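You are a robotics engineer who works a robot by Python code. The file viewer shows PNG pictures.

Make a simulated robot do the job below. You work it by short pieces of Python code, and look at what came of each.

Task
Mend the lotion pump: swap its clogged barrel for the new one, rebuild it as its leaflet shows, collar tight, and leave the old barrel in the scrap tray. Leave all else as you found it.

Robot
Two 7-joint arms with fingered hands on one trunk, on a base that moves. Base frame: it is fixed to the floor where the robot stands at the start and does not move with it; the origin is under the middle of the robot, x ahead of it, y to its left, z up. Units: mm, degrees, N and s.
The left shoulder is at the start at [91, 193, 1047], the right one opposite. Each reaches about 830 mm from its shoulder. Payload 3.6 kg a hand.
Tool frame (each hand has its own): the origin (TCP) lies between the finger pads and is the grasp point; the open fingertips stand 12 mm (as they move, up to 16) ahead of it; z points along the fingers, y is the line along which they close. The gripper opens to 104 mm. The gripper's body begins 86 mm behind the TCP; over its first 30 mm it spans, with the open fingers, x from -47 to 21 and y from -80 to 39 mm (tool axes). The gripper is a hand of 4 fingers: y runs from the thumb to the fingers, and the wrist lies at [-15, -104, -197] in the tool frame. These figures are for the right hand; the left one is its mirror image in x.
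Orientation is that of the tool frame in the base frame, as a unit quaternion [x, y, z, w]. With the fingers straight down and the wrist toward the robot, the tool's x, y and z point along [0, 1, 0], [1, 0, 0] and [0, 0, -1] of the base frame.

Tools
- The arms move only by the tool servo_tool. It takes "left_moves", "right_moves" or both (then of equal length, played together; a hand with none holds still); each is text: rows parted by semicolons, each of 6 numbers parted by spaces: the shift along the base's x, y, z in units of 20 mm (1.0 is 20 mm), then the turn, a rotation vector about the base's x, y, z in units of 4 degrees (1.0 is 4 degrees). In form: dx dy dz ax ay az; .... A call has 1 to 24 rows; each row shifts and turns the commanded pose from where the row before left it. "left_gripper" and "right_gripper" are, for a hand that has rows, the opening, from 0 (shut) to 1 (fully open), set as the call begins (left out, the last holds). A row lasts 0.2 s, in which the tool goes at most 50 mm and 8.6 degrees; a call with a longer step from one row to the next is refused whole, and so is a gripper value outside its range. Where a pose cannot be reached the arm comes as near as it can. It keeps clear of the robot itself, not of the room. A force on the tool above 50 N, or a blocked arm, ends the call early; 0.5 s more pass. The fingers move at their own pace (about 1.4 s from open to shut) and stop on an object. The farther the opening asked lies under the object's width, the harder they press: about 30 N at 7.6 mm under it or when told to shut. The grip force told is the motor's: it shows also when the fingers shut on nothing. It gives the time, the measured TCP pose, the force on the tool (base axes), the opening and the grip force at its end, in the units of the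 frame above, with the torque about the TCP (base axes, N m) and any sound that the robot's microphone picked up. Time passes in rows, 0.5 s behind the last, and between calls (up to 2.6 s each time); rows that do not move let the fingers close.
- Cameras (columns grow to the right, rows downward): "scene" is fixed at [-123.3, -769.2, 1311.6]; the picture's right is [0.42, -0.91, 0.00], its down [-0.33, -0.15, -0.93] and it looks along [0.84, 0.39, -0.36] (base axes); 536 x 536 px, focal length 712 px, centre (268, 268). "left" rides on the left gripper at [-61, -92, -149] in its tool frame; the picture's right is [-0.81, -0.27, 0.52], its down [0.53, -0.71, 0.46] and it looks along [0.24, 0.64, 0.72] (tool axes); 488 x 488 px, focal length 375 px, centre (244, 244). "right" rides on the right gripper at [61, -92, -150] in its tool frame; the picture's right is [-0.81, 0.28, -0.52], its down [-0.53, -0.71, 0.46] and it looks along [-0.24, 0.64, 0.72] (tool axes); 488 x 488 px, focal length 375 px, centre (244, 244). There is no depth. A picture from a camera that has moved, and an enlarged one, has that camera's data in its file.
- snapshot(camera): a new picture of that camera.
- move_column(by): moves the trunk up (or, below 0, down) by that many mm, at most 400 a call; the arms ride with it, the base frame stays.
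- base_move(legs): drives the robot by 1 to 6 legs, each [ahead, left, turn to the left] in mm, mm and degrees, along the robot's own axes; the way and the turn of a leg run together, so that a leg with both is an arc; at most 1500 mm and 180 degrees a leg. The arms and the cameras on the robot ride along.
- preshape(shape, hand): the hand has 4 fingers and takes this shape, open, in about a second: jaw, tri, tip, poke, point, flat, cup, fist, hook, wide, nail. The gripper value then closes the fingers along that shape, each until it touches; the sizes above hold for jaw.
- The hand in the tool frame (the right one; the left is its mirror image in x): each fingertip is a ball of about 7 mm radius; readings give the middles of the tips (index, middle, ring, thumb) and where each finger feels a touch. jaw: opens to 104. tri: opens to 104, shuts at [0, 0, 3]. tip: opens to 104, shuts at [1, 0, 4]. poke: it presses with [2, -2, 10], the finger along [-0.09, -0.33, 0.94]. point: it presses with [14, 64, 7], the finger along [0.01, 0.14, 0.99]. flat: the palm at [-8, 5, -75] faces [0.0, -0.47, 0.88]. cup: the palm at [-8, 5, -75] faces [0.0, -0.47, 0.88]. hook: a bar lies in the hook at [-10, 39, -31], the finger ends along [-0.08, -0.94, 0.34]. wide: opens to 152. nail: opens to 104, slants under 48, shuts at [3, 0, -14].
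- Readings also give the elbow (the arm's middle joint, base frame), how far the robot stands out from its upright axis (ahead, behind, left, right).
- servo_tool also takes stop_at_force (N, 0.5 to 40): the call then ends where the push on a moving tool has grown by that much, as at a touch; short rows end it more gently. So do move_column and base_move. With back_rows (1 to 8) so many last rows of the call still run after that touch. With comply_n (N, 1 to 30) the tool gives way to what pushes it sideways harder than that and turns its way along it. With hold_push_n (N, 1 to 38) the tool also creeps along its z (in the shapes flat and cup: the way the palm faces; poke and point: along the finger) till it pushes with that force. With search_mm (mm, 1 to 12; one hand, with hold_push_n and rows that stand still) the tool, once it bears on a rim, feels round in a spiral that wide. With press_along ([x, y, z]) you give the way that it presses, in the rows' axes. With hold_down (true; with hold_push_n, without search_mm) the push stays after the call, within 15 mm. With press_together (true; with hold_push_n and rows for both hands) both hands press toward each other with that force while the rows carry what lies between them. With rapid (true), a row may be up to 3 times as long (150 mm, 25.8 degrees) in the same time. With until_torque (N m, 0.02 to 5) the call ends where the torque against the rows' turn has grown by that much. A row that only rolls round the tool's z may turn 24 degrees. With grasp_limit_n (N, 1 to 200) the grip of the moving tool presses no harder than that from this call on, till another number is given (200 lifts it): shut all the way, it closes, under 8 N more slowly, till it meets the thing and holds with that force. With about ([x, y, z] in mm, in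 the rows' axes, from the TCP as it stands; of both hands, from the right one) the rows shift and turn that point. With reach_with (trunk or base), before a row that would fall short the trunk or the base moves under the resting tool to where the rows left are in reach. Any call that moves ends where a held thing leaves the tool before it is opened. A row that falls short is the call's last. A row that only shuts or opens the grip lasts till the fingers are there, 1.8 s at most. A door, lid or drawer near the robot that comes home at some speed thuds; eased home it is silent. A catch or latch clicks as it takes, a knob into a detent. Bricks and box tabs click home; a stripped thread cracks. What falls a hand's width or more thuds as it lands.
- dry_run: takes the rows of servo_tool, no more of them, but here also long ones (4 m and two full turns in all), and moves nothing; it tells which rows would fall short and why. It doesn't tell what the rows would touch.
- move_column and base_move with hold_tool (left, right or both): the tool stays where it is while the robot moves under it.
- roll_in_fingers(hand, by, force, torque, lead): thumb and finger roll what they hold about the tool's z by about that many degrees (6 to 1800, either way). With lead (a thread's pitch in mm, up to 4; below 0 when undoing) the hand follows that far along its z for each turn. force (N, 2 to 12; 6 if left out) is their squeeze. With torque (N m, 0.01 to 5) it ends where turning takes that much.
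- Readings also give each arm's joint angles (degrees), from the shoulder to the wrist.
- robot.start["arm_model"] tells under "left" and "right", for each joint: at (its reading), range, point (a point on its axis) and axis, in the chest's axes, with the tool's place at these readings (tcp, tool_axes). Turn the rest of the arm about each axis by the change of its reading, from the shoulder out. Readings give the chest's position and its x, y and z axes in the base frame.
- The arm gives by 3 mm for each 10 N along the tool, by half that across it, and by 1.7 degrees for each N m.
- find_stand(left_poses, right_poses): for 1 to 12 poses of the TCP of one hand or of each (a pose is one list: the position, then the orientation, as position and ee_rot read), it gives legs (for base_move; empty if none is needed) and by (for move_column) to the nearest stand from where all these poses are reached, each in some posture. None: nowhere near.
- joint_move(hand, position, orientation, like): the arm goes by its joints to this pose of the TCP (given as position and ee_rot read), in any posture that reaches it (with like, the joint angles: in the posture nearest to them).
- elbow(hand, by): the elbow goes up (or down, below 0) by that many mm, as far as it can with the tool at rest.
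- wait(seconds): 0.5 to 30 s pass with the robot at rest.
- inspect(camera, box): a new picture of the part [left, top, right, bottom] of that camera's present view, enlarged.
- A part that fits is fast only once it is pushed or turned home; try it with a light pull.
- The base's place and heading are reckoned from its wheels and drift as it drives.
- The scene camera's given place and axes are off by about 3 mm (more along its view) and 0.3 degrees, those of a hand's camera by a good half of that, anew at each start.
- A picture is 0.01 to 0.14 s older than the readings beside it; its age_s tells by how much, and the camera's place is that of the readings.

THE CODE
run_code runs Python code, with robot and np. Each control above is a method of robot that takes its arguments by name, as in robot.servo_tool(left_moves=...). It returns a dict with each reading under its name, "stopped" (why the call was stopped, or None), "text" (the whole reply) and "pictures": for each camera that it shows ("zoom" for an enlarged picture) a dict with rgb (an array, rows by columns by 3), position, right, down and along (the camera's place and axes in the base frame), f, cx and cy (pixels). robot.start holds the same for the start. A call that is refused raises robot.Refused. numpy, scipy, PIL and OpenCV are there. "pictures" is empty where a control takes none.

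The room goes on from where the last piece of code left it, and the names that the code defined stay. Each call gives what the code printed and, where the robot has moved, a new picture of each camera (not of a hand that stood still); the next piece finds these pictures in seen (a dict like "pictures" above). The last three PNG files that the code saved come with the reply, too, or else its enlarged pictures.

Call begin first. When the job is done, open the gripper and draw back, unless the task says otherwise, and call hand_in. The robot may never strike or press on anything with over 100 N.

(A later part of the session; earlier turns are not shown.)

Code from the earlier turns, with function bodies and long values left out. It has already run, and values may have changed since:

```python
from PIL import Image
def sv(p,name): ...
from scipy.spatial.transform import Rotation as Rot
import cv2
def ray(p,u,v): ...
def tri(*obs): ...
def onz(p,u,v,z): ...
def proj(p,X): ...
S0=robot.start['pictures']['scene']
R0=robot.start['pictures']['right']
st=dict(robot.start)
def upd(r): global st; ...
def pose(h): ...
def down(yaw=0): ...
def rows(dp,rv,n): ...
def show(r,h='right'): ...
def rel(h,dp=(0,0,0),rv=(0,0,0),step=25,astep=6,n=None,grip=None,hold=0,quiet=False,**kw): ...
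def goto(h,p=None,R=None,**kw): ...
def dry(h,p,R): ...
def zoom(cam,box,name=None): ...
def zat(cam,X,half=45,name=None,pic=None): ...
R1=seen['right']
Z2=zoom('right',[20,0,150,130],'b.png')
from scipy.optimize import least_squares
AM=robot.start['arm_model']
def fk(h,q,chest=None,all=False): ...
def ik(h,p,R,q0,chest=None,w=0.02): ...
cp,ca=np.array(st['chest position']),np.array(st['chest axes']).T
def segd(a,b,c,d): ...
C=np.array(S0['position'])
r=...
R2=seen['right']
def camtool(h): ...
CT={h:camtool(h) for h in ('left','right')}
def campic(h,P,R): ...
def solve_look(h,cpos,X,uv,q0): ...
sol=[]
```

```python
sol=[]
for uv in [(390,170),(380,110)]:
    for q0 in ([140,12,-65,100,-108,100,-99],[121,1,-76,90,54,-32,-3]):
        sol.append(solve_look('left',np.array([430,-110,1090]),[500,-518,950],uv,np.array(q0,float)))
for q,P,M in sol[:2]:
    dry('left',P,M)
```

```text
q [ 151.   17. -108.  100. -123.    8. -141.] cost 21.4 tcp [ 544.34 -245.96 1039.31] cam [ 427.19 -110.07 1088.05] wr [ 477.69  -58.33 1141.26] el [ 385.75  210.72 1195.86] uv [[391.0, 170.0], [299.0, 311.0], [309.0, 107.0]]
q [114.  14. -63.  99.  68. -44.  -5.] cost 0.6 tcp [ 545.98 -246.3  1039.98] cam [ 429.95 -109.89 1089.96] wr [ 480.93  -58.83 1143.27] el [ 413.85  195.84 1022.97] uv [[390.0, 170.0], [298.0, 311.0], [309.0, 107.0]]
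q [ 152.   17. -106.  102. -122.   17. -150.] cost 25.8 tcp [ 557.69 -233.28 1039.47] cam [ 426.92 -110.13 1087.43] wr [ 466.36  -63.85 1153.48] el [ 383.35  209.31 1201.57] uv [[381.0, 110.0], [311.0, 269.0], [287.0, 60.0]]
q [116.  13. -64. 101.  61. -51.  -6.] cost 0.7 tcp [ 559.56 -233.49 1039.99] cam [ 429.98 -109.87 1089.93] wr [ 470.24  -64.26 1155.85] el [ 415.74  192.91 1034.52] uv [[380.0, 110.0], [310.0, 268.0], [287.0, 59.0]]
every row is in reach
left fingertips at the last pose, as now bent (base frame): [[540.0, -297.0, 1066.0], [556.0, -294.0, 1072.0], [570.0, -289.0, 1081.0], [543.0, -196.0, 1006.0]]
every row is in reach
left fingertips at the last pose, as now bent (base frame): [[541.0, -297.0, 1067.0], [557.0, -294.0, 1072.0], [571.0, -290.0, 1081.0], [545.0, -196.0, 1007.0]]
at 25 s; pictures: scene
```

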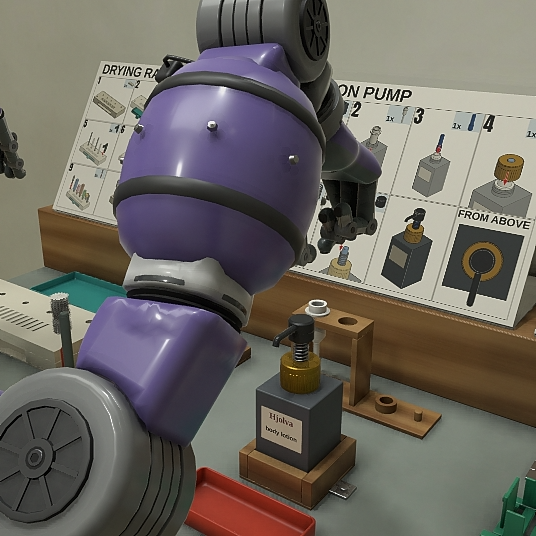

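```python
print(tri((S0,201,255),(R0,211,28)),tri((S0,210,283),(R0,214,70)),tri((S0,59,296),(R0,70,40)))
r=upd(robot.preshape(shape='fist',hand='left'))
q,P,M=sol[1]
r=goto('left',P,M);print(r['left_joint angles'],r['left_elbow'])
r=upd(robot.preshape(shape='tri',hand='right'))
```

```text
(array([ 716.83, -272.08,  954.27]), [1.62, 1.62]) (array([ 678.94, -307.  ,  929.21]), [0.31, 0.31]) (array([ 511.41, -185.29,  954.  ]), [1.2, 1.2])
left t 30.6 p [ 547.  -244.3 1040.9] rv [ -7.37 -41.54 -78.95] F [-0.2, -0.2, -0.1] T [0.01, -0.01, 0.0] open 0.0 gf 0.0 stop None
[138.8, 19.1, -90.1, 99.1, -102.4, 22.2, -172.6] [404.6, 219.2, 1125.2]
at 32 s; pictures: scene, right, left
```

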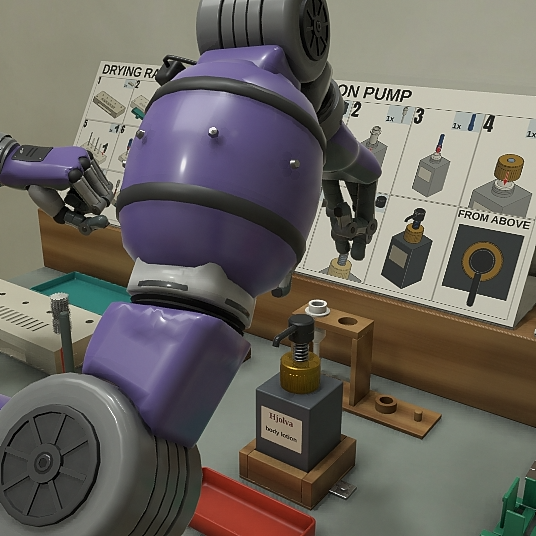

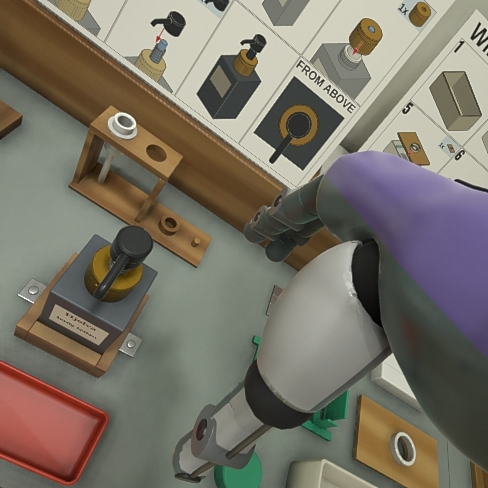

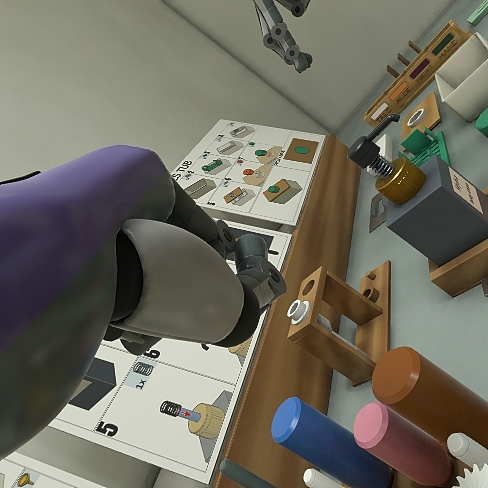

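```python
from PIL import ImageDraw
COR={}
def fix(p,cam):
    p=dict(p)
    if cam in COR:
        dp,dR=COR[cam]
        p['position']=np.array(p['position'])+dp
        for k in ('right','down','along'): p[k]=dR.apply(np.array(p[k]))
    return p
def camnow(cam):
    if cam=='scene': return S0
    return campic(cam,*pose(cam))
def upright(p,X,half,N=500):
    o=np.array(p['position'],float);a=np.array(X,float)-o;D=np.linalg.norm(a);a/=D
    rt=np.cross(a,[0,0,1.]);rt/=np.linalg.norm(rt);dn=np.cross(a,rt)
    f=N/2/half*D
    K1=np.array([[f,0,N/2],[0,f,N/2],[0,0,1]]);K0=np.array([[p['f'],0,p['cx']],[0,p['f'],p['cy']],[0,0,1]])
    H=K0@np.array([p['right'],p['down'],p['along']])@np.array([rt,dn,a]).T@np.linalg.inv(K1)
    T=np.array([[1,0,.5],[0,1,.5],[0,0,1]])
    img=cv2.warpPerspective(np.ascontiguousarray(p['rgb']).astype('uint8'),np.linalg.inv(T)@H@T,(N,N),flags=cv2.WARP_INVERSE_MAP|cv2.INTER_CUBIC)
    return dict(rgb=img,position=o,right=rt,down=dn,along=a,f=f,cx=N/2,cy=N/2)
def grab(cam,X,half,N=500):
    c=fix(camnow(cam),cam);X=np.array(X,float);W=536 if cam=='scene' else 488
    o=np.array(c['position']);a=X-o;a/=np.linalg.norm(a);rt=np.cross(a,[0,0,1.]);rt/=np.linalg.norm(rt);dn=np.cross(a,rt)
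    k=0.85
    uv=proj(c,[X+half*k*(i*rt+j*dn) for i in(-1,1) for j in(-1,1)]+[X+half*s*v for s in(-1,1) for v in (rt,dn)])
    lo=uv.min(0);hi=uv.max(0);s=int(min(W,max(np.max(hi-lo)+2,W/6)));m=(lo+hi)/2
    l=int(np.clip(m[0]-s/2,0,W-s));t=int(np.clip(m[1]-s/2,0,W-s))
    z=zoom(cam,[l,t,l+s,t+s]);z=fix(z,cam)
    return upright(z,X,half,N)
def circ(c,r,n=60,R=None):
    t=np.linspace(0,2*np.pi,n+1);q=np.stack([r*np.cos(t),r*np.sin(t),0*t],1)
    if R is not None:q=R.apply(q)
    return np.array(c,float)+q
def comp(V,name='a.png',over=(),gain=1.25,pts=()):
    ims=[]
    for k,p in V.items():
        g=(255*(np.asarray(p['rgb'])/255.)**(1/gain)).astype('uint8')
        im=Image.fromarray(g);d=ImageDraw.Draw(im);N=im.size[0]
        for t in range(0,N,50):
            d.line([t,0,t,6],fill='yellow');d.line([0,t,6,t],fill='yellow')
            if t%100==0 and t: d.text((t-8,7),str(t+N*len(ims)),fill='yellow');d.text((8,t-5),str(t),fill='yellow')
        for o in over:
            uv=proj(p,o)
            for u,v in uv: d.point((u-.5,v-.5),fill=(255,0,0));d.point((u+.5,v-.5),fill=(255,0,0))
        for X in pts:
            u,v=proj(p,X);d.line([u-5,v,u+5,v],fill=(0,255,0));d.line([u,v-5,u,v+5],fill=(0,255,0))
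        d.text((N-50,N-14),k,fill='yellow')
        ims.append(np.array(im))
    Image.fromarray(np.hstack(ims)).save(name)
def view(X,half=40,cams=('scene','left','right'),name='a.png',over=(),pts=(),gain=1.25):
    V={c:grab(c,X,half) for c in cams};comp(V,name,over,gain,pts);return V
def vt(V,*uvs):
    ks=list(V);return tri(*[(V[ks[int(u//500)]],u%500,v) for u,v in uvs])
def vz(V,u,v,z):
    ks=list(V);return onz(V[ks[int(u//500)]],u%500,v,z)
VA=view([500,-518,960],50,name='a.png')
VB=view([682,-480,915],45,name='b.png')
VC=view([657,-590,818],45,name='c.png')
```

```text
at 37 s; pictures: a.png, b.png, c.png
```

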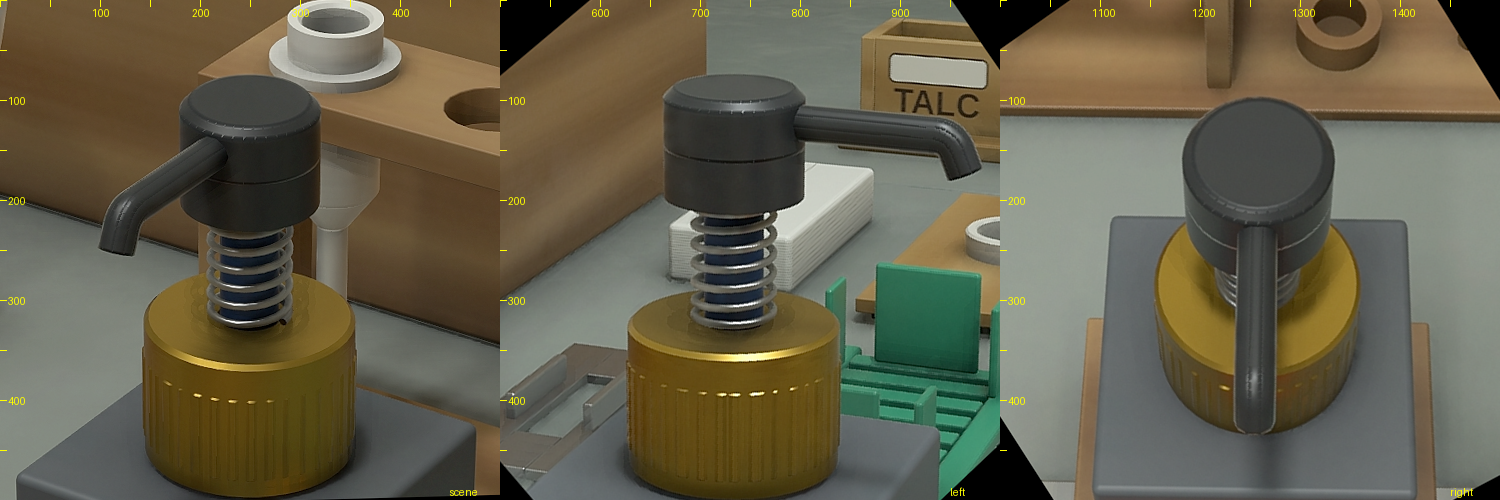

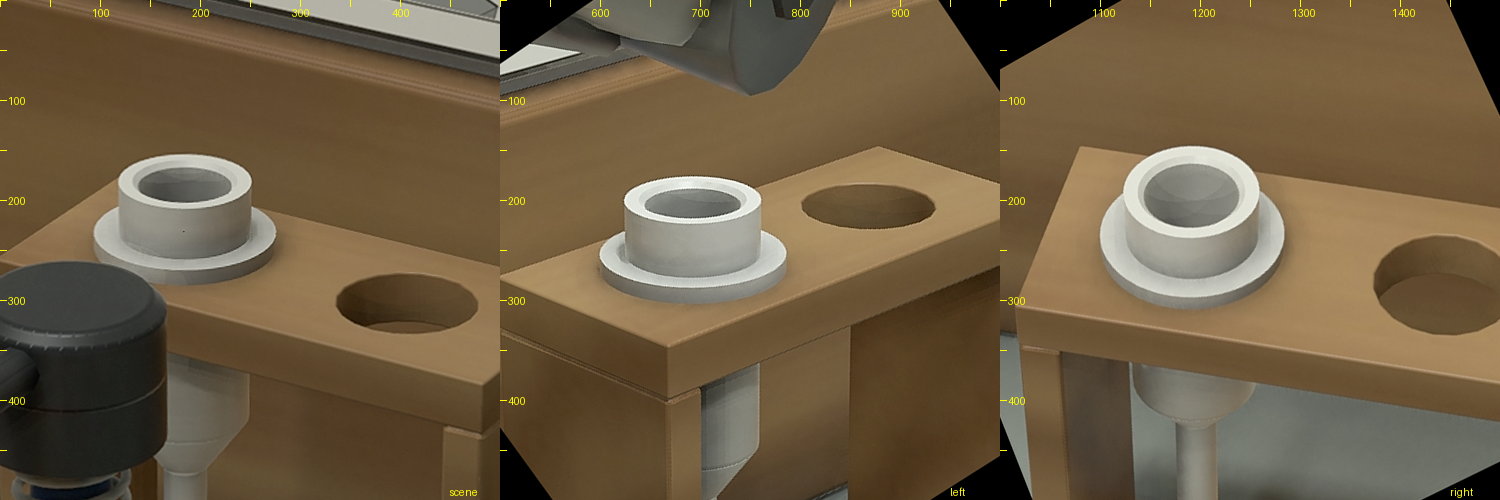

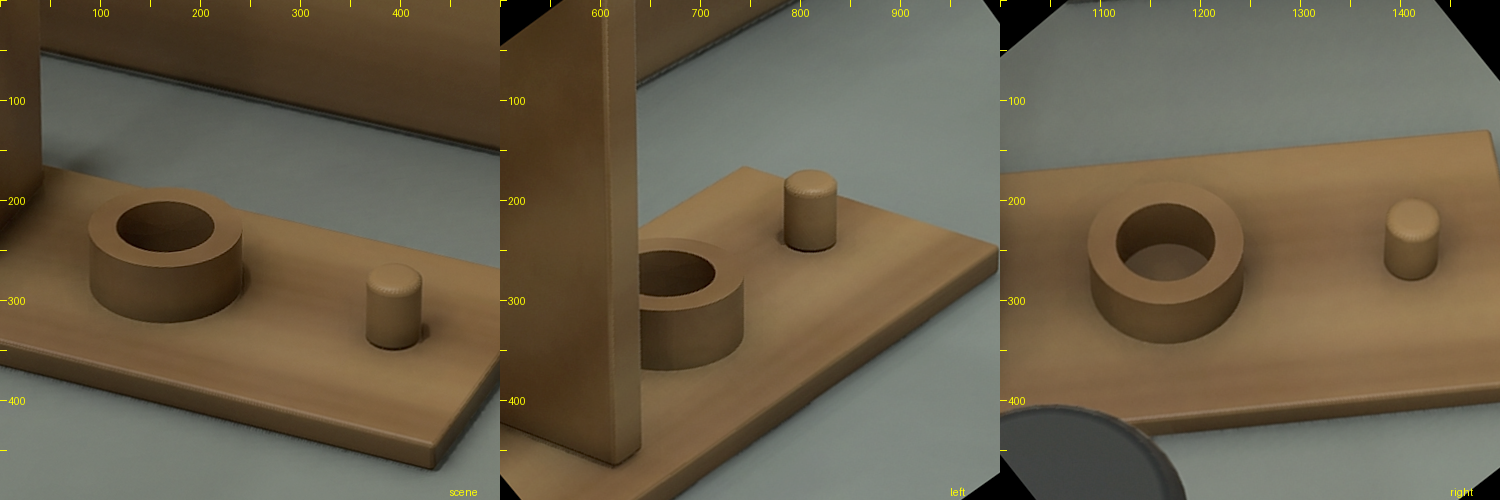

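```python
F={'head':(VA,[(250.5,103),(734.5,91),(1258.5,153)]),
 'collar':(VA,[(250,319),(734,321),(1257.5,283)]),
 'barrel':(VB,[(185,181.5),(692.5,200),(1191.5,192)]),
 'hole':(VB,[(407,303),(868,206),(1445,285)]),
 'ring':(VC,[(165.5,226.5),(665,273),(1165.5,242)]),
 'peg':(VC,[(394,275),(810.5,179),(1413,217)]),
 'pegbase':(VC,[(393.5,335),(810.5,240),(1411,259)])}
for k,(V,uv) in F.items():
    print(k,vt(V,*uv),'SR',vt(V,uv[0],uv[2]),'LR',vt(V,uv[1],uv[2]))
```

```text
head (array([ 502.23, -518.63,  991.96]), [1.35, 1.01, 1.32]) SR (array([ 500.31, -518.96,  993.09]), [1.02, 1.02]) LR (array([ 502.87, -519.97,  991.6 ]), [0.66, 0.66])
collar (array([ 501.94, -518.63,  943.92]), [1.38, 1.6, 1.42]) SR (array([ 499.81, -518.95,  944.98]), [0.88, 0.88]) LR (array([ 502.56, -519.87,  943.58]), [1.2, 1.2])
barrel (array([ 684.98, -468.03,  926.42]), [1.71, 1.41, 1.49]) SR (array([ 681.99, -468.73,  927.6 ]), [1.29, 1.29]) LR (array([ 686.3 , -469.31,  926.14]), [0.92, 0.92])
hole (array([ 676.3 , -513.33,  913.34]), [1.84, 1.59, 1.73]) SR (array([ 672.68, -513.93,  914.96]), [1.34, 1.34]) LR (array([ 677.82, -514.96,  912.84]), [1.08, 1.08])
ring (array([ 664.46, -574.32,  817.65]), [2.06, 2.03, 1.95]) SR (array([ 660.84, -574.56,  819.59]), [1.42, 1.42]) LR (array([ 666.14, -576.38,  816.64]), [1.41, 1.41])
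peg (array([ 655.92, -618.48,  818.65]), [2.11, 2.19, 2.1]) SR (array([ 652.04, -618.5 ,  820.76]), [1.39, 1.39]) LR (array([ 657.68, -620.87,  817.5 ]), [1.55, 1.55])
pegbase (array([ 655.95, -618.65,  805.94]), [2.17, 2.08, 2.11]) SR (array([ 652.16, -618.67,  808.12]), [1.5, 1.5]) LR (array([ 657.78, -621.14,  804.64]), [1.43, 1.43])
at 37 s; pictures: none, as the robot has not moved
```

```python
CAL=[]
r=goto('right',(501,-519,1090),down(-10),grip=0.7)
for y in (-65,-10,45):
    r=goto('right',(501,-519,1035),down(y),hold=1);print(r['right_joint angles'],r['right_elbow'])
    CAL.append({'pose':pose('right'),'head':grab('right',[501,-519,975],40),'barrel':grab('right',[684,-468,926],30),'ring':grab('right',[660,-590,818],45)})
for k,nm in (('head','a'),('barrel','b'),('ring','c')):
    comp({str(i):c[k] for i,c in enumerate(CAL)},nm+'.png')
```

```text
right t 39.9 p [ 501.  -517.7 1090.1] rv [-0.08  0.24 -9.82] F [0.0, 0.9, -0.5] T [-0.01, -0.05, -0.02] open 70.2 gf 0.0 stop None
right t 42.2 p [ 500.1 -519.8 1035.2] rv [  0.    -0.17 -65.18] F [0.4, 0.3, -0.4] T [0.02, 0.01, -0.01] open 72.2 gf 0.1 stop None
[-3.7, 106.3, 64.2, 101.4, 68.9, -107.5, 79.9] [194.7, -530.7, 1125.8]
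right t 44.7 p [ 501.4 -517.5 1034.7] rv [-0.24 -0.08 -9.66] F [-0.3, 0.1, 0.5] T [-0.01, -0.01, -0.04] open 72.2 gf 0.1 stop None
[1.6, 94.7, 65.6, 98.2, 84.8, -86.1, 20.6] [149.8, -547.7, 1086.1]
right t 47.1 p [ 501.5 -519.4 1034.2] rv [ 0.25 -0.08 44.61] F [0.1, 0.6, 0.8] T [0.02, 0.01, 0.01] open 72.2 gf 0.1 stop None
[-4.5, 103.3, 63.3, 70.2, 121.4, -90.2, -46.9] [185.1, -536.8, 1111.8]
at 47 s; pictures: scene, right, a.png, b.png, c.png
```

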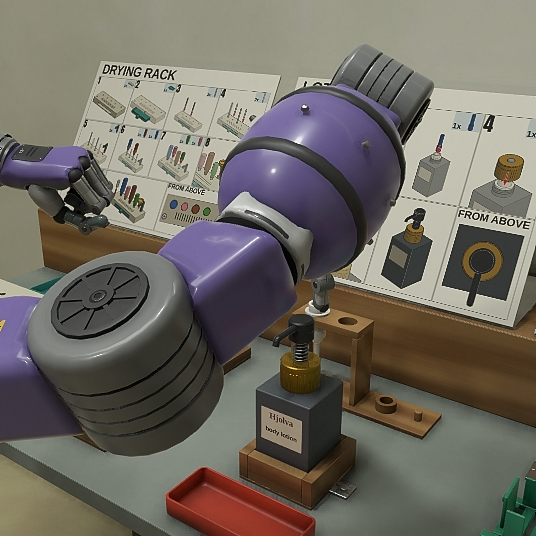

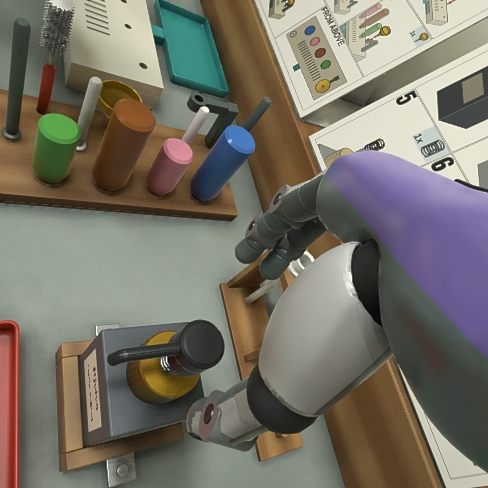

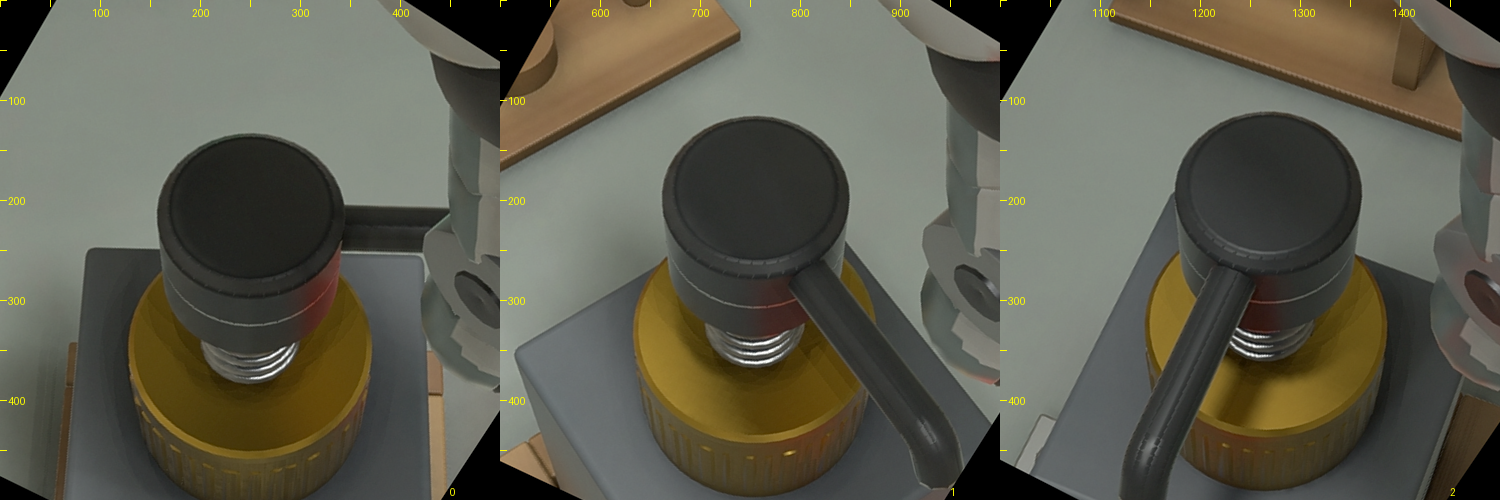

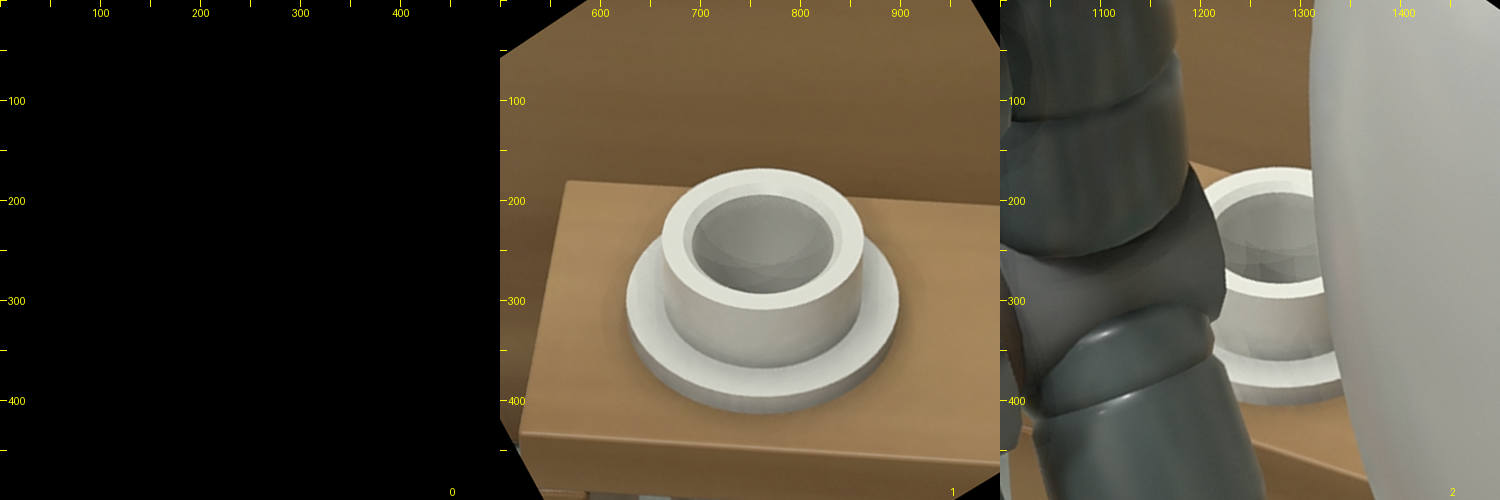

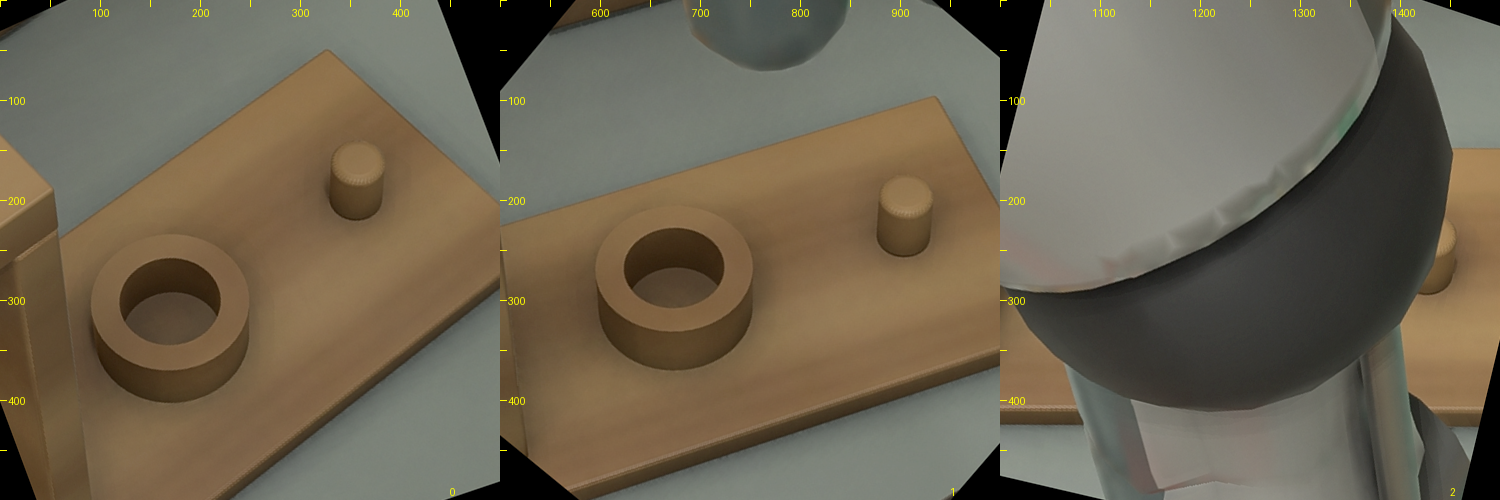

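```python
OBS=[]
for k,(V,uv) in F.items():
    if k in('pegbase',):continue
    for c,(u,v) in zip(('scene','left','right'),uv): OBS.append((k,c,V[c],u%500,v,1 if k!='collar' else 0.4))
for k,i,g,u,v in [('head',0,'head',251,207),('head',1,'head',256,189),('head',2,'head',268.5,184),('barrel',1,'barrel',263,239),('barrel',2,'barrel',281,232.5),('ring',0,'ring',170.5,302),('ring',1,'ring',174,268),('peg',0,'ring',357.5,161),('peg',1,'ring',406,194)]:
    OBS.append((k,'right',CAL[i][g],u,v,1))
RT={id(VA['right']):Rot.from_matrix(np.array([R2['right'],R2['down'],R2['along']]).T)*Rot.from_matrix(CT['right'][1].T).inv()}
RT[id(VB['right'])]=RT[id(VC['right'])]=RT[id(VA['right'])]
for c in CAL:
    for g in('head','barrel','ring'):RT[id(c[g])]=c['pose'][1]
names=sorted({o[0] for o in OBS})
def bres(x):
    pts={n:x[3*i:3*i+3] for i,n in enumerate(names)};e=x[3*len(names):].reshape(3,6);E=dict(zip(('scene','left','right'),e));out=[]
    for k,c,p,u,v,w in OBS:
        o,d=ray(p,u,v);dp,dr=E[c][:3],E[c][3:]
        if c=='right': dp=RT[id(p)].apply(dp);dr=RT[id(p)].apply(dr)
        o=o+dp;d=Rot.from_rotvec(dr,degrees=True).apply(d);t=pts[k]-o
        out+=list((t-d*(t@d))/0.35*w)
    out+=list(e[0]/[4,4,3,.3,.3,.4])+list(e[1]/[2,2,2,.2,.2,.2])+list(e[2]/[1.6,1.6,1.6,.17,.17,.17])
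    return np.array(out)
x0=np.r_[np.concatenate([vt(F[n][0],*F[n][1])[0] for n in names]),np.zeros(18)]
s=least_squares(bres,x0);cov=np.linalg.inv(s.jac.T@s.jac);sd=np.sqrt(np.diag(cov))
PT={n:s.x[3*i:3*i+3] for i,n in enumerate(names)}
for i,n in enumerate(names):print(n,PT[n],sd[3*i:3*i+3])
E=s.x[-18:].reshape(3,6);print(E);print(np.linalg.norm(s.fun[:-18].reshape(-1,3),axis=1)*.35)
```

```text
barrel [ 686.98 -468.13  927.91] [0.72 0.45 1.61]
collar [ 503.74 -518.64  945.15] [0.74 0.68 1.6 ]
head [ 503.78 -518.53  993.26] [0.27 0.28 1.39]
hole [ 678.41 -513.5   914.72] [0.68 0.51 1.65]
peg [ 658.65 -618.89  819.7 ] [0.52 0.55 1.9 ]
ring [ 667.04 -574.67  818.79] [0.53 0.48 1.88]
[[-1.05 -0.17  0.28 -0.17 -0.26 -0.05]
 [ 0.43  0.39  1.28  0.03  0.06  0.02]
 [ 1.3   1.95  0.78 -0.22  0.03 -0.08]]
[0.11 0.14 0.22 0.06 0.1  0.08 0.09 0.09 0.07 0.07 0.05 0.1  0.05 0.02 0.08 0.06 0.11 0.22 0.29 0.36 0.13 0.2  0.28 0.07 0.15 0.25 0.17]
at 47 s; pictures: none, as the robot has not moved
```

```python
def fix(p,cam):
    p=dict(p);e=E[('scene','left','right').index(cam)];dp,dr=e[:3],e[3:]
    if cam=='right':
        Rt=Rot.from_matrix(np.array([p['right'],p['down'],p['along']]).T)*Rot.from_matrix(CT['right'][1].T).inv()
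        dp=Rt.apply(dp);dr=Rt.apply(dr)
    dR=Rot.from_rotvec(dr,degrees=True)
    p['position']=np.array(p['position'])+dp
    for k in ('right','down','along'): p[k]=dR.apply(np.array(p[k]))
    return p
def topview(p,z=803,x0=300,x1=800,y0=-800,y1=-250,s=1.2):
    xs=np.arange(x1,x0,-1/s);ys=np.arange(y1,y0,-1/s)
    G=np.stack(np.broadcast_arrays(xs[:,None],ys[None,:],z),-1).astype(float)
    uv=proj(p,G).astype('float32')-.5
    im=Image.fromarray(cv2.remap(np.ascontiguousarray(p['rgb']).astype('uint8'),uv[...,0],uv[...,1],cv2.INTER_LINEAR));d=ImageDraw.Draw(im)
    for x in range(x0,x1,50):
        for y in range(y0,y1,50):
            u,v=(y1-y)*s,(x1-x)*s;d.ellipse([u-1,v-1,u+1,v+1],fill='yellow')
            if x%100==0 and y%100==0:d.text((u+2,v),'%d,%d'%(x,y),fill='yellow')
    return np.array(im)
Image.fromarray(np.hstack([topview(fix(R1,'right')),topview(fix(R2,'right'))])).save('a.png')
AX=np.array([503.8,-518.6])
r=goto('right',(*AX,1010),down(45),grip=0.55,hold=2)
V=view([*AX,1000],60,name='b.png')
```

```text
right t 48.2 p [ 504.4 -518.3 1010.6] rv [-0.25  0.42 44.97] F [0.2, 0.0, -0.3] T [0.0, -0.01, -0.02] open 54.4 gf 0.0 stop None
at 48 s; pictures: scene, right, a.png, b.png
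```

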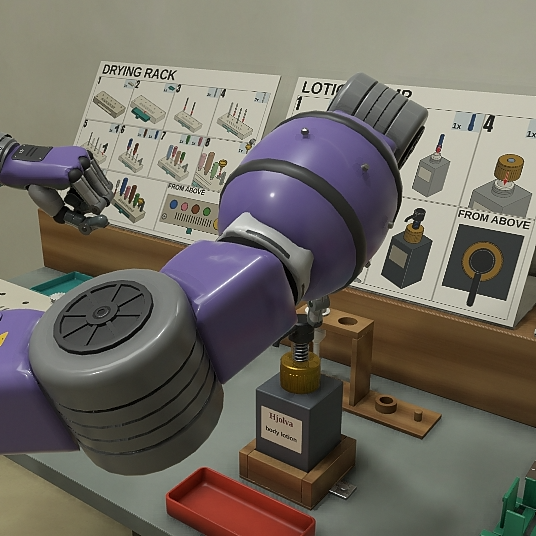

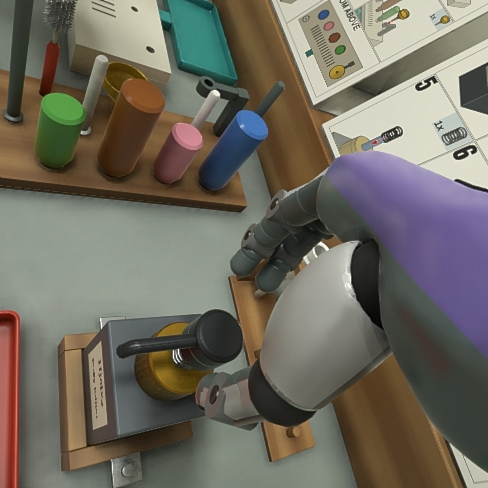

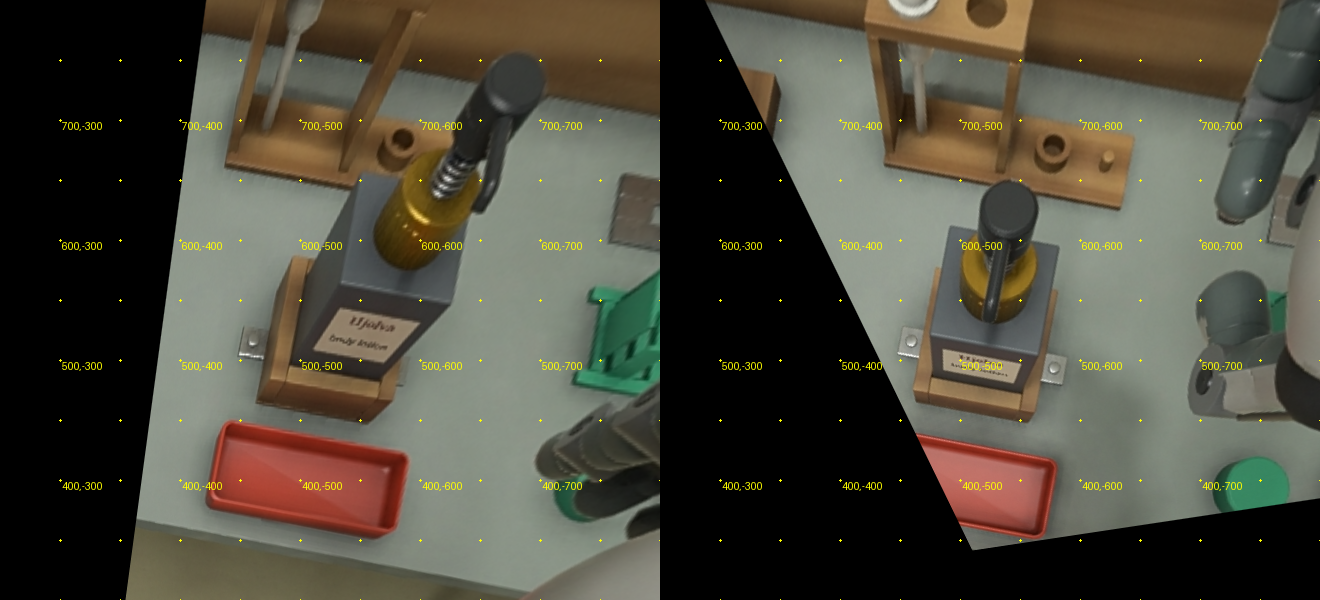

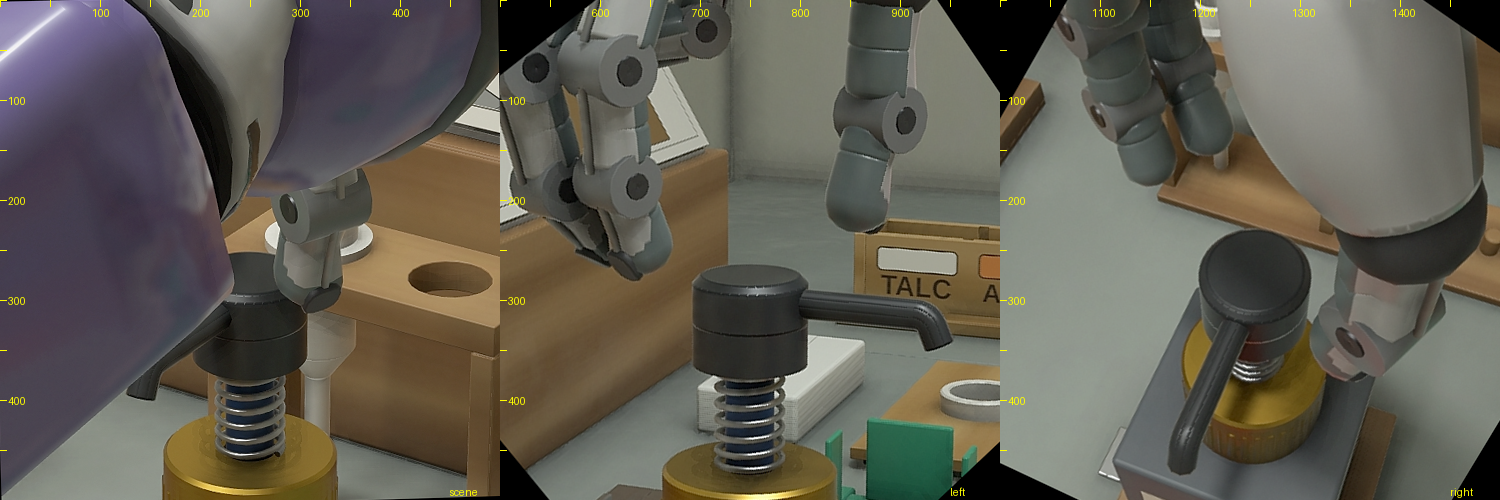

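```python
def tips(r=None,h='right'):
    r=r or st
    print([l for l in r['text'].split('\n') if h in l and ('touch' in l or 'fingertips' in l) or 'sound' in l or 'heard' in l])
r=goto('right',(*AX,984.5),down(45),step=6,hold=2,stop_at_force=5)
r=rel('right',n=4,grip=0.0,grasp_limit_n=15)
print(r['text'])
V=view([*AX,975],45,name='a.png')
```

```text
right t 50.1 p [ 502.8 -519.   985.4] rv [ 0.25 -0.25 45.08] F [0.3, 0.2, 0.2] T [0.04, 0.01, 0.01] open 56.8 gf 0.1 stop None
right t 52.6 p [ 502.7 -519.   985.3] rv [ 0.25 -0.25 45.08] F [-0.4, 0.0, -0.1] T [-0.01, 0.03, -0.03] open 19.2 gf 14.7 stop None
clock: 52.6
left_position: [545.8, -245.0, 1040.2]
left_ee_rot: [0.942, 0.064, 0.189, 0.27]
left_force: [-0.2, -0.5, -0.8]
left_mean force: [0.17, 0.03, 0.14]
left_ft_torque: [-0.02, 0.01, 0.03]
left_opening: 0.0
left_gripper_force: 0.1
left_shape: fist
left_fingertips: [[-5.4, -4.7, -57.2], [9.0, -7.7, -58.4], [24.7, -10.1, -63.3], [-19.8, 18.1, -20.2]]
left_joint angles: [141.4, 19.1, -91.0, 99.1, -100.6, 21.7, -172.4]
left_elbow: [403.3, 219.3, 1124.5]
right_position: [502.7, -519.0, 985.3]
right_ee_rot: [0.382, 0.924, 0.003, 0.0]
right_force: [-0.4, 0.0, -0.1]
right_mean force: [0.0, -0.08, 0.07]
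right_ft_torque: [-0.01, 0.03, -0.03]
right_opening: 19.2
right_gripper_force: 14.7
right_shape: tri
right_fingertips: [[8.5, 16.2, 3.9], [-8.9, 14.8, 3.5], [-25.0, -6.6, -63.3], [-0.5, -18.3, 2.4]]
right_touch: [[7.0, 12.0, 3.4], [-6.0, 12.3, 2.8], -, [-0.2, -13.5, 2.9]]
right_joint angles: [-7.4, 99.1, 60.6, 75.5, 121.0, -84.1, -48.7]
right_elbow: [174.5, -542.6, 1089.0]
right joints allow a turn about the tool's z of: [210.0, -50.0]
trunk travel left (down, up): [-275.0, 261.0]
robot x, y, heading: [20.1, -46.0, -0.2]
stands out: [552.0, 289.0, 322.0, 633.0]
chest position: [94.3, -47.8, 1057.4]
chest axes: [[0.8133, -0.0001, -0.5818], [0.0001, 1.0, 0.0], [0.5818, -0.0001, 0.8133]]
at 53 s; pictures: scene, right, a.png
```

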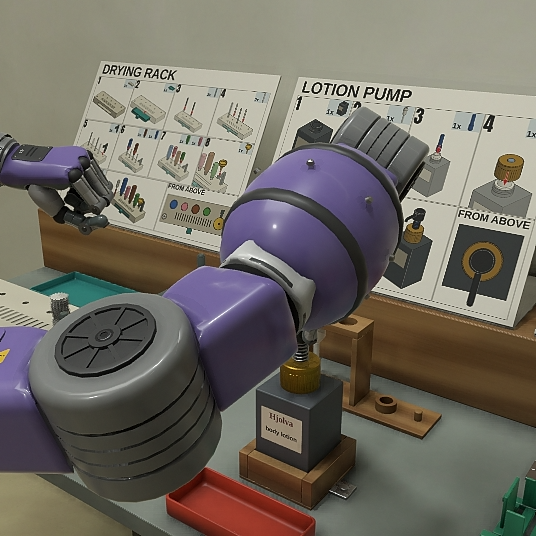

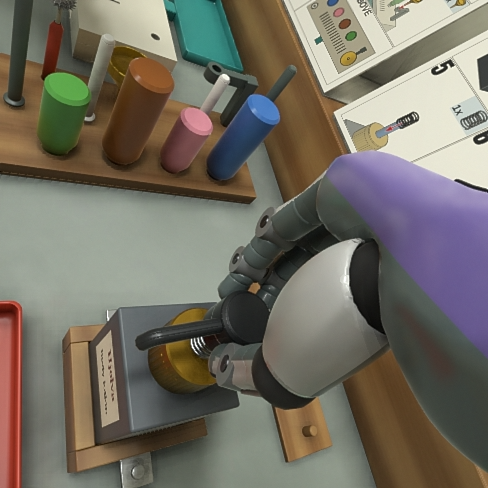

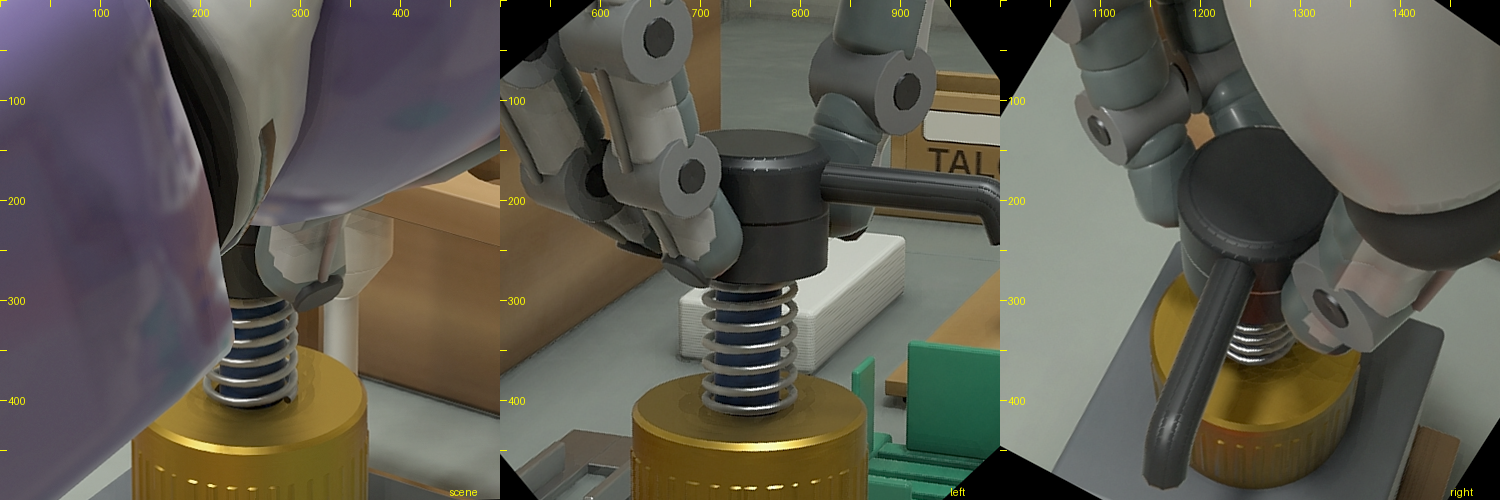

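```python
HEADGRASP=pose('right')
for i in range(4):
    r=rel('right',(0,0,1.5),n=2,hold=2,quiet=True);print(r['right_position'],r['right_mean force'],r['right_opening'],r.get('right_touch'),r['stopped'],[l for l in r['text'].split('\n') if 'sound' in l or 'micro' in l])
    if abs(r['right_mean force'][2])>12:break
V=view([*AX,955],55,name='a.png')
```

```text
[502.9, -518.8, 987.2] [-0.2, -0.12, 0.25] 18.6 [[7.0, 11.8, 3.6], [-6.3, 11.9, 2.5], None, [0.1, -14.2, 2.6]] None []
[503.1, -518.7, 987.5] [-0.76, -0.19, -0.64] 18.6 [[6.8, 12.1, 2.9], [-5.9, 11.7, 2.8], None, [0.2, -13.7, 2.9]] None []
[503.3, -519.2, 987.4] [-0.36, 0.43, -1.98] 18.8 [[7.7, 12.1, 3.1], [-6.2, 11.4, 3.2], None, [0.0, -14.5, 2.5]] None []
[503.1, -520.2, 988.9] [0.61, 0.84, -5.57] 18.7 [[7.7, 12.3, 3.3], [-5.4, 12.4, 4.3], None, [0.7, -13.9, 2.6]] None []
at 56 s; pictures: scene, right, a.png
```

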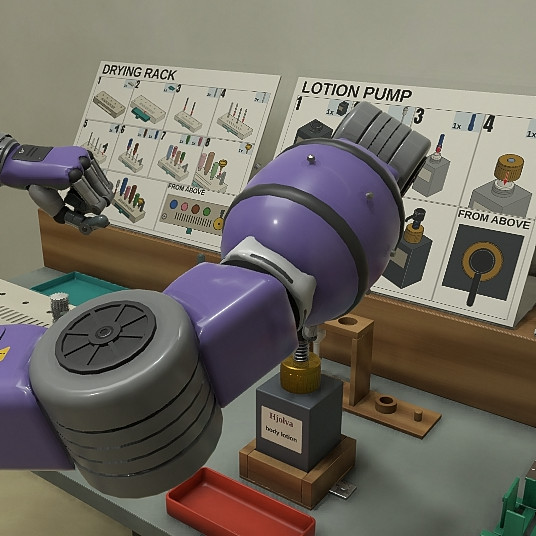

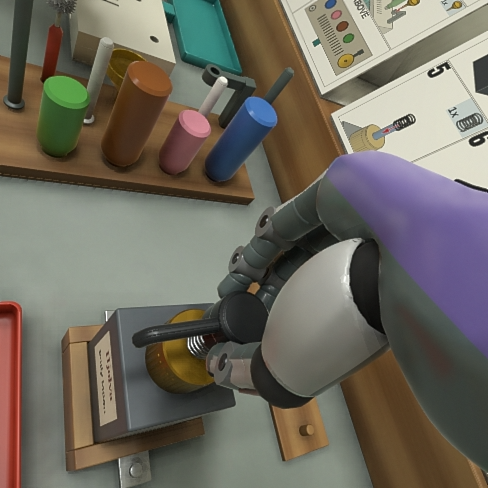

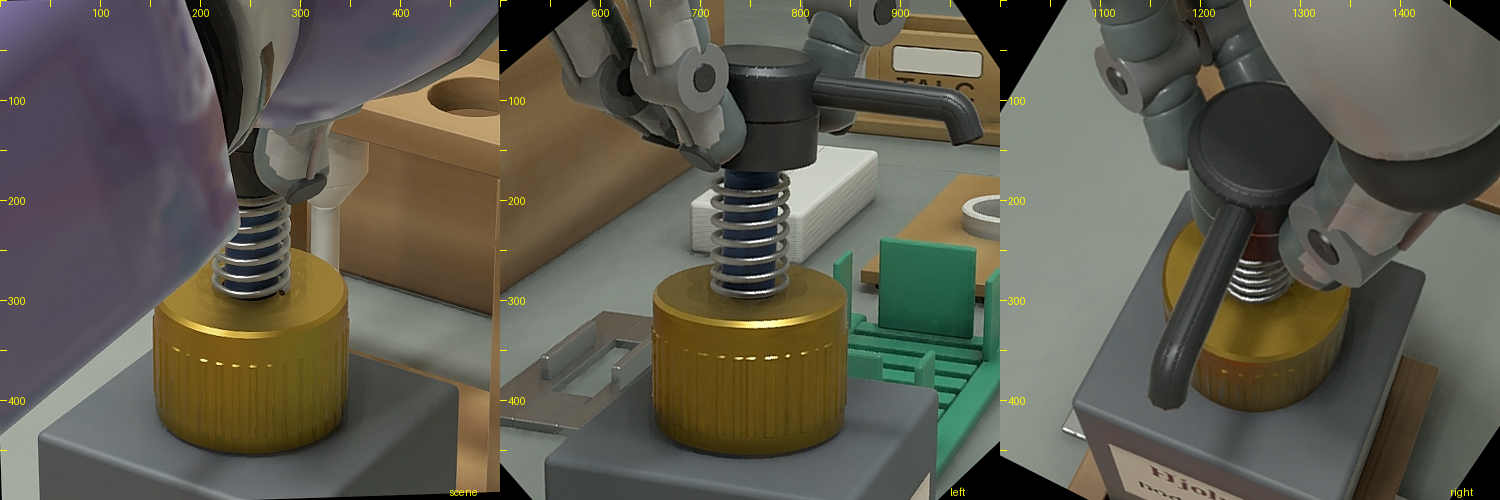

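```python
def snd(r): return [l for l in r['text'].split('\n') if any(w in l.lower() for w in('sound','micro','heard','click','thud'))]
def log(r,h='right'): print(r[h+'_position'],r.get(h+'_mean force',r[h+'_force']),r[h+'_ft_torque'],r[h+'_opening'],r['stopped'],snd(r))
for i in range(3):
    r=rel('right',(0,0,1.5),n=2,hold=2,quiet=True);log(r)
    if abs(r['right_mean force'][2])>14:break
V=view([*AX,955],55,name='a.png')
```

```text
[502.7, -520.9, 991.2] [0.72, 0.39, -5.84] [0.0, -0.02, -0.04] 18.7 None []
[503.5, -520.6, 994.2] [0.4, -0.12, -1.26] [0.02, -0.01, -0.01] 18.3 None ['heard: pop']
[503.0, -519.4, 996.9] [0.01, 0.05, -0.59] [0.03, -0.02, 0.03] 17.9 None []
at 59 s; pictures: scene, right, a.png
```

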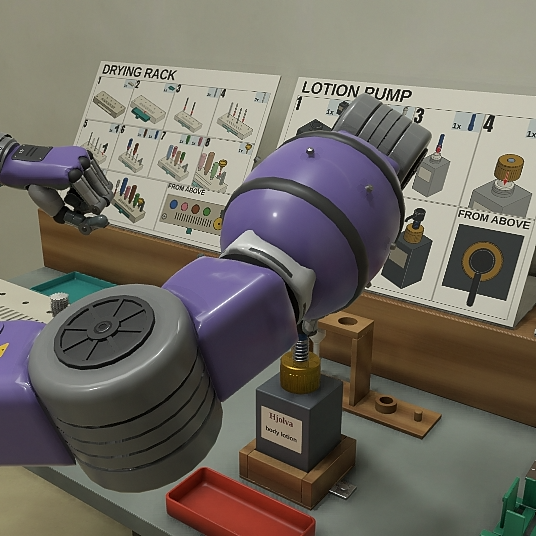

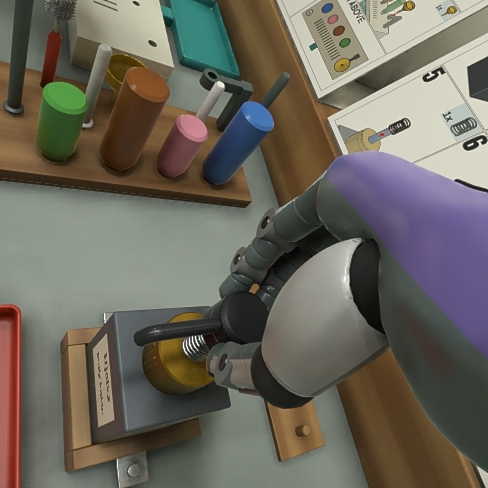

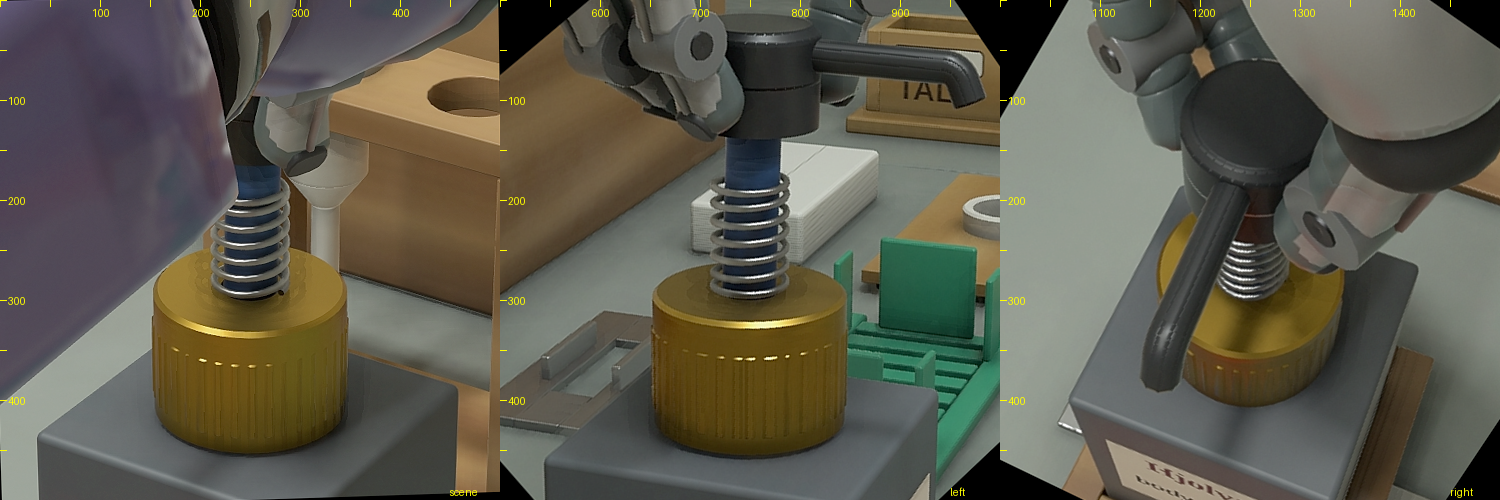

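```python
r=rel('right',(0,0,8),n=4,hold=2,quiet=True,stop_at_force=6);log(r)
r=rel('right',(0,0,14),n=4,hold=2,quiet=True,stop_at_force=6);log(r)
V=view([*AX,985],50,name='a.png');VH=V;HP=pose('right')
```

```text
[503.3, -518.8, 1002.4] [-0.16, -0.02, 0.33] [0.0, 0.01, -0.01] 17.9 None []
[502.5, -519.9, 1017.7] [-0.27, -0.15, -0.11] [0.01, 0.02, -0.01] 17.9 None []
at 62 s; pictures: scene, right, a.png
```

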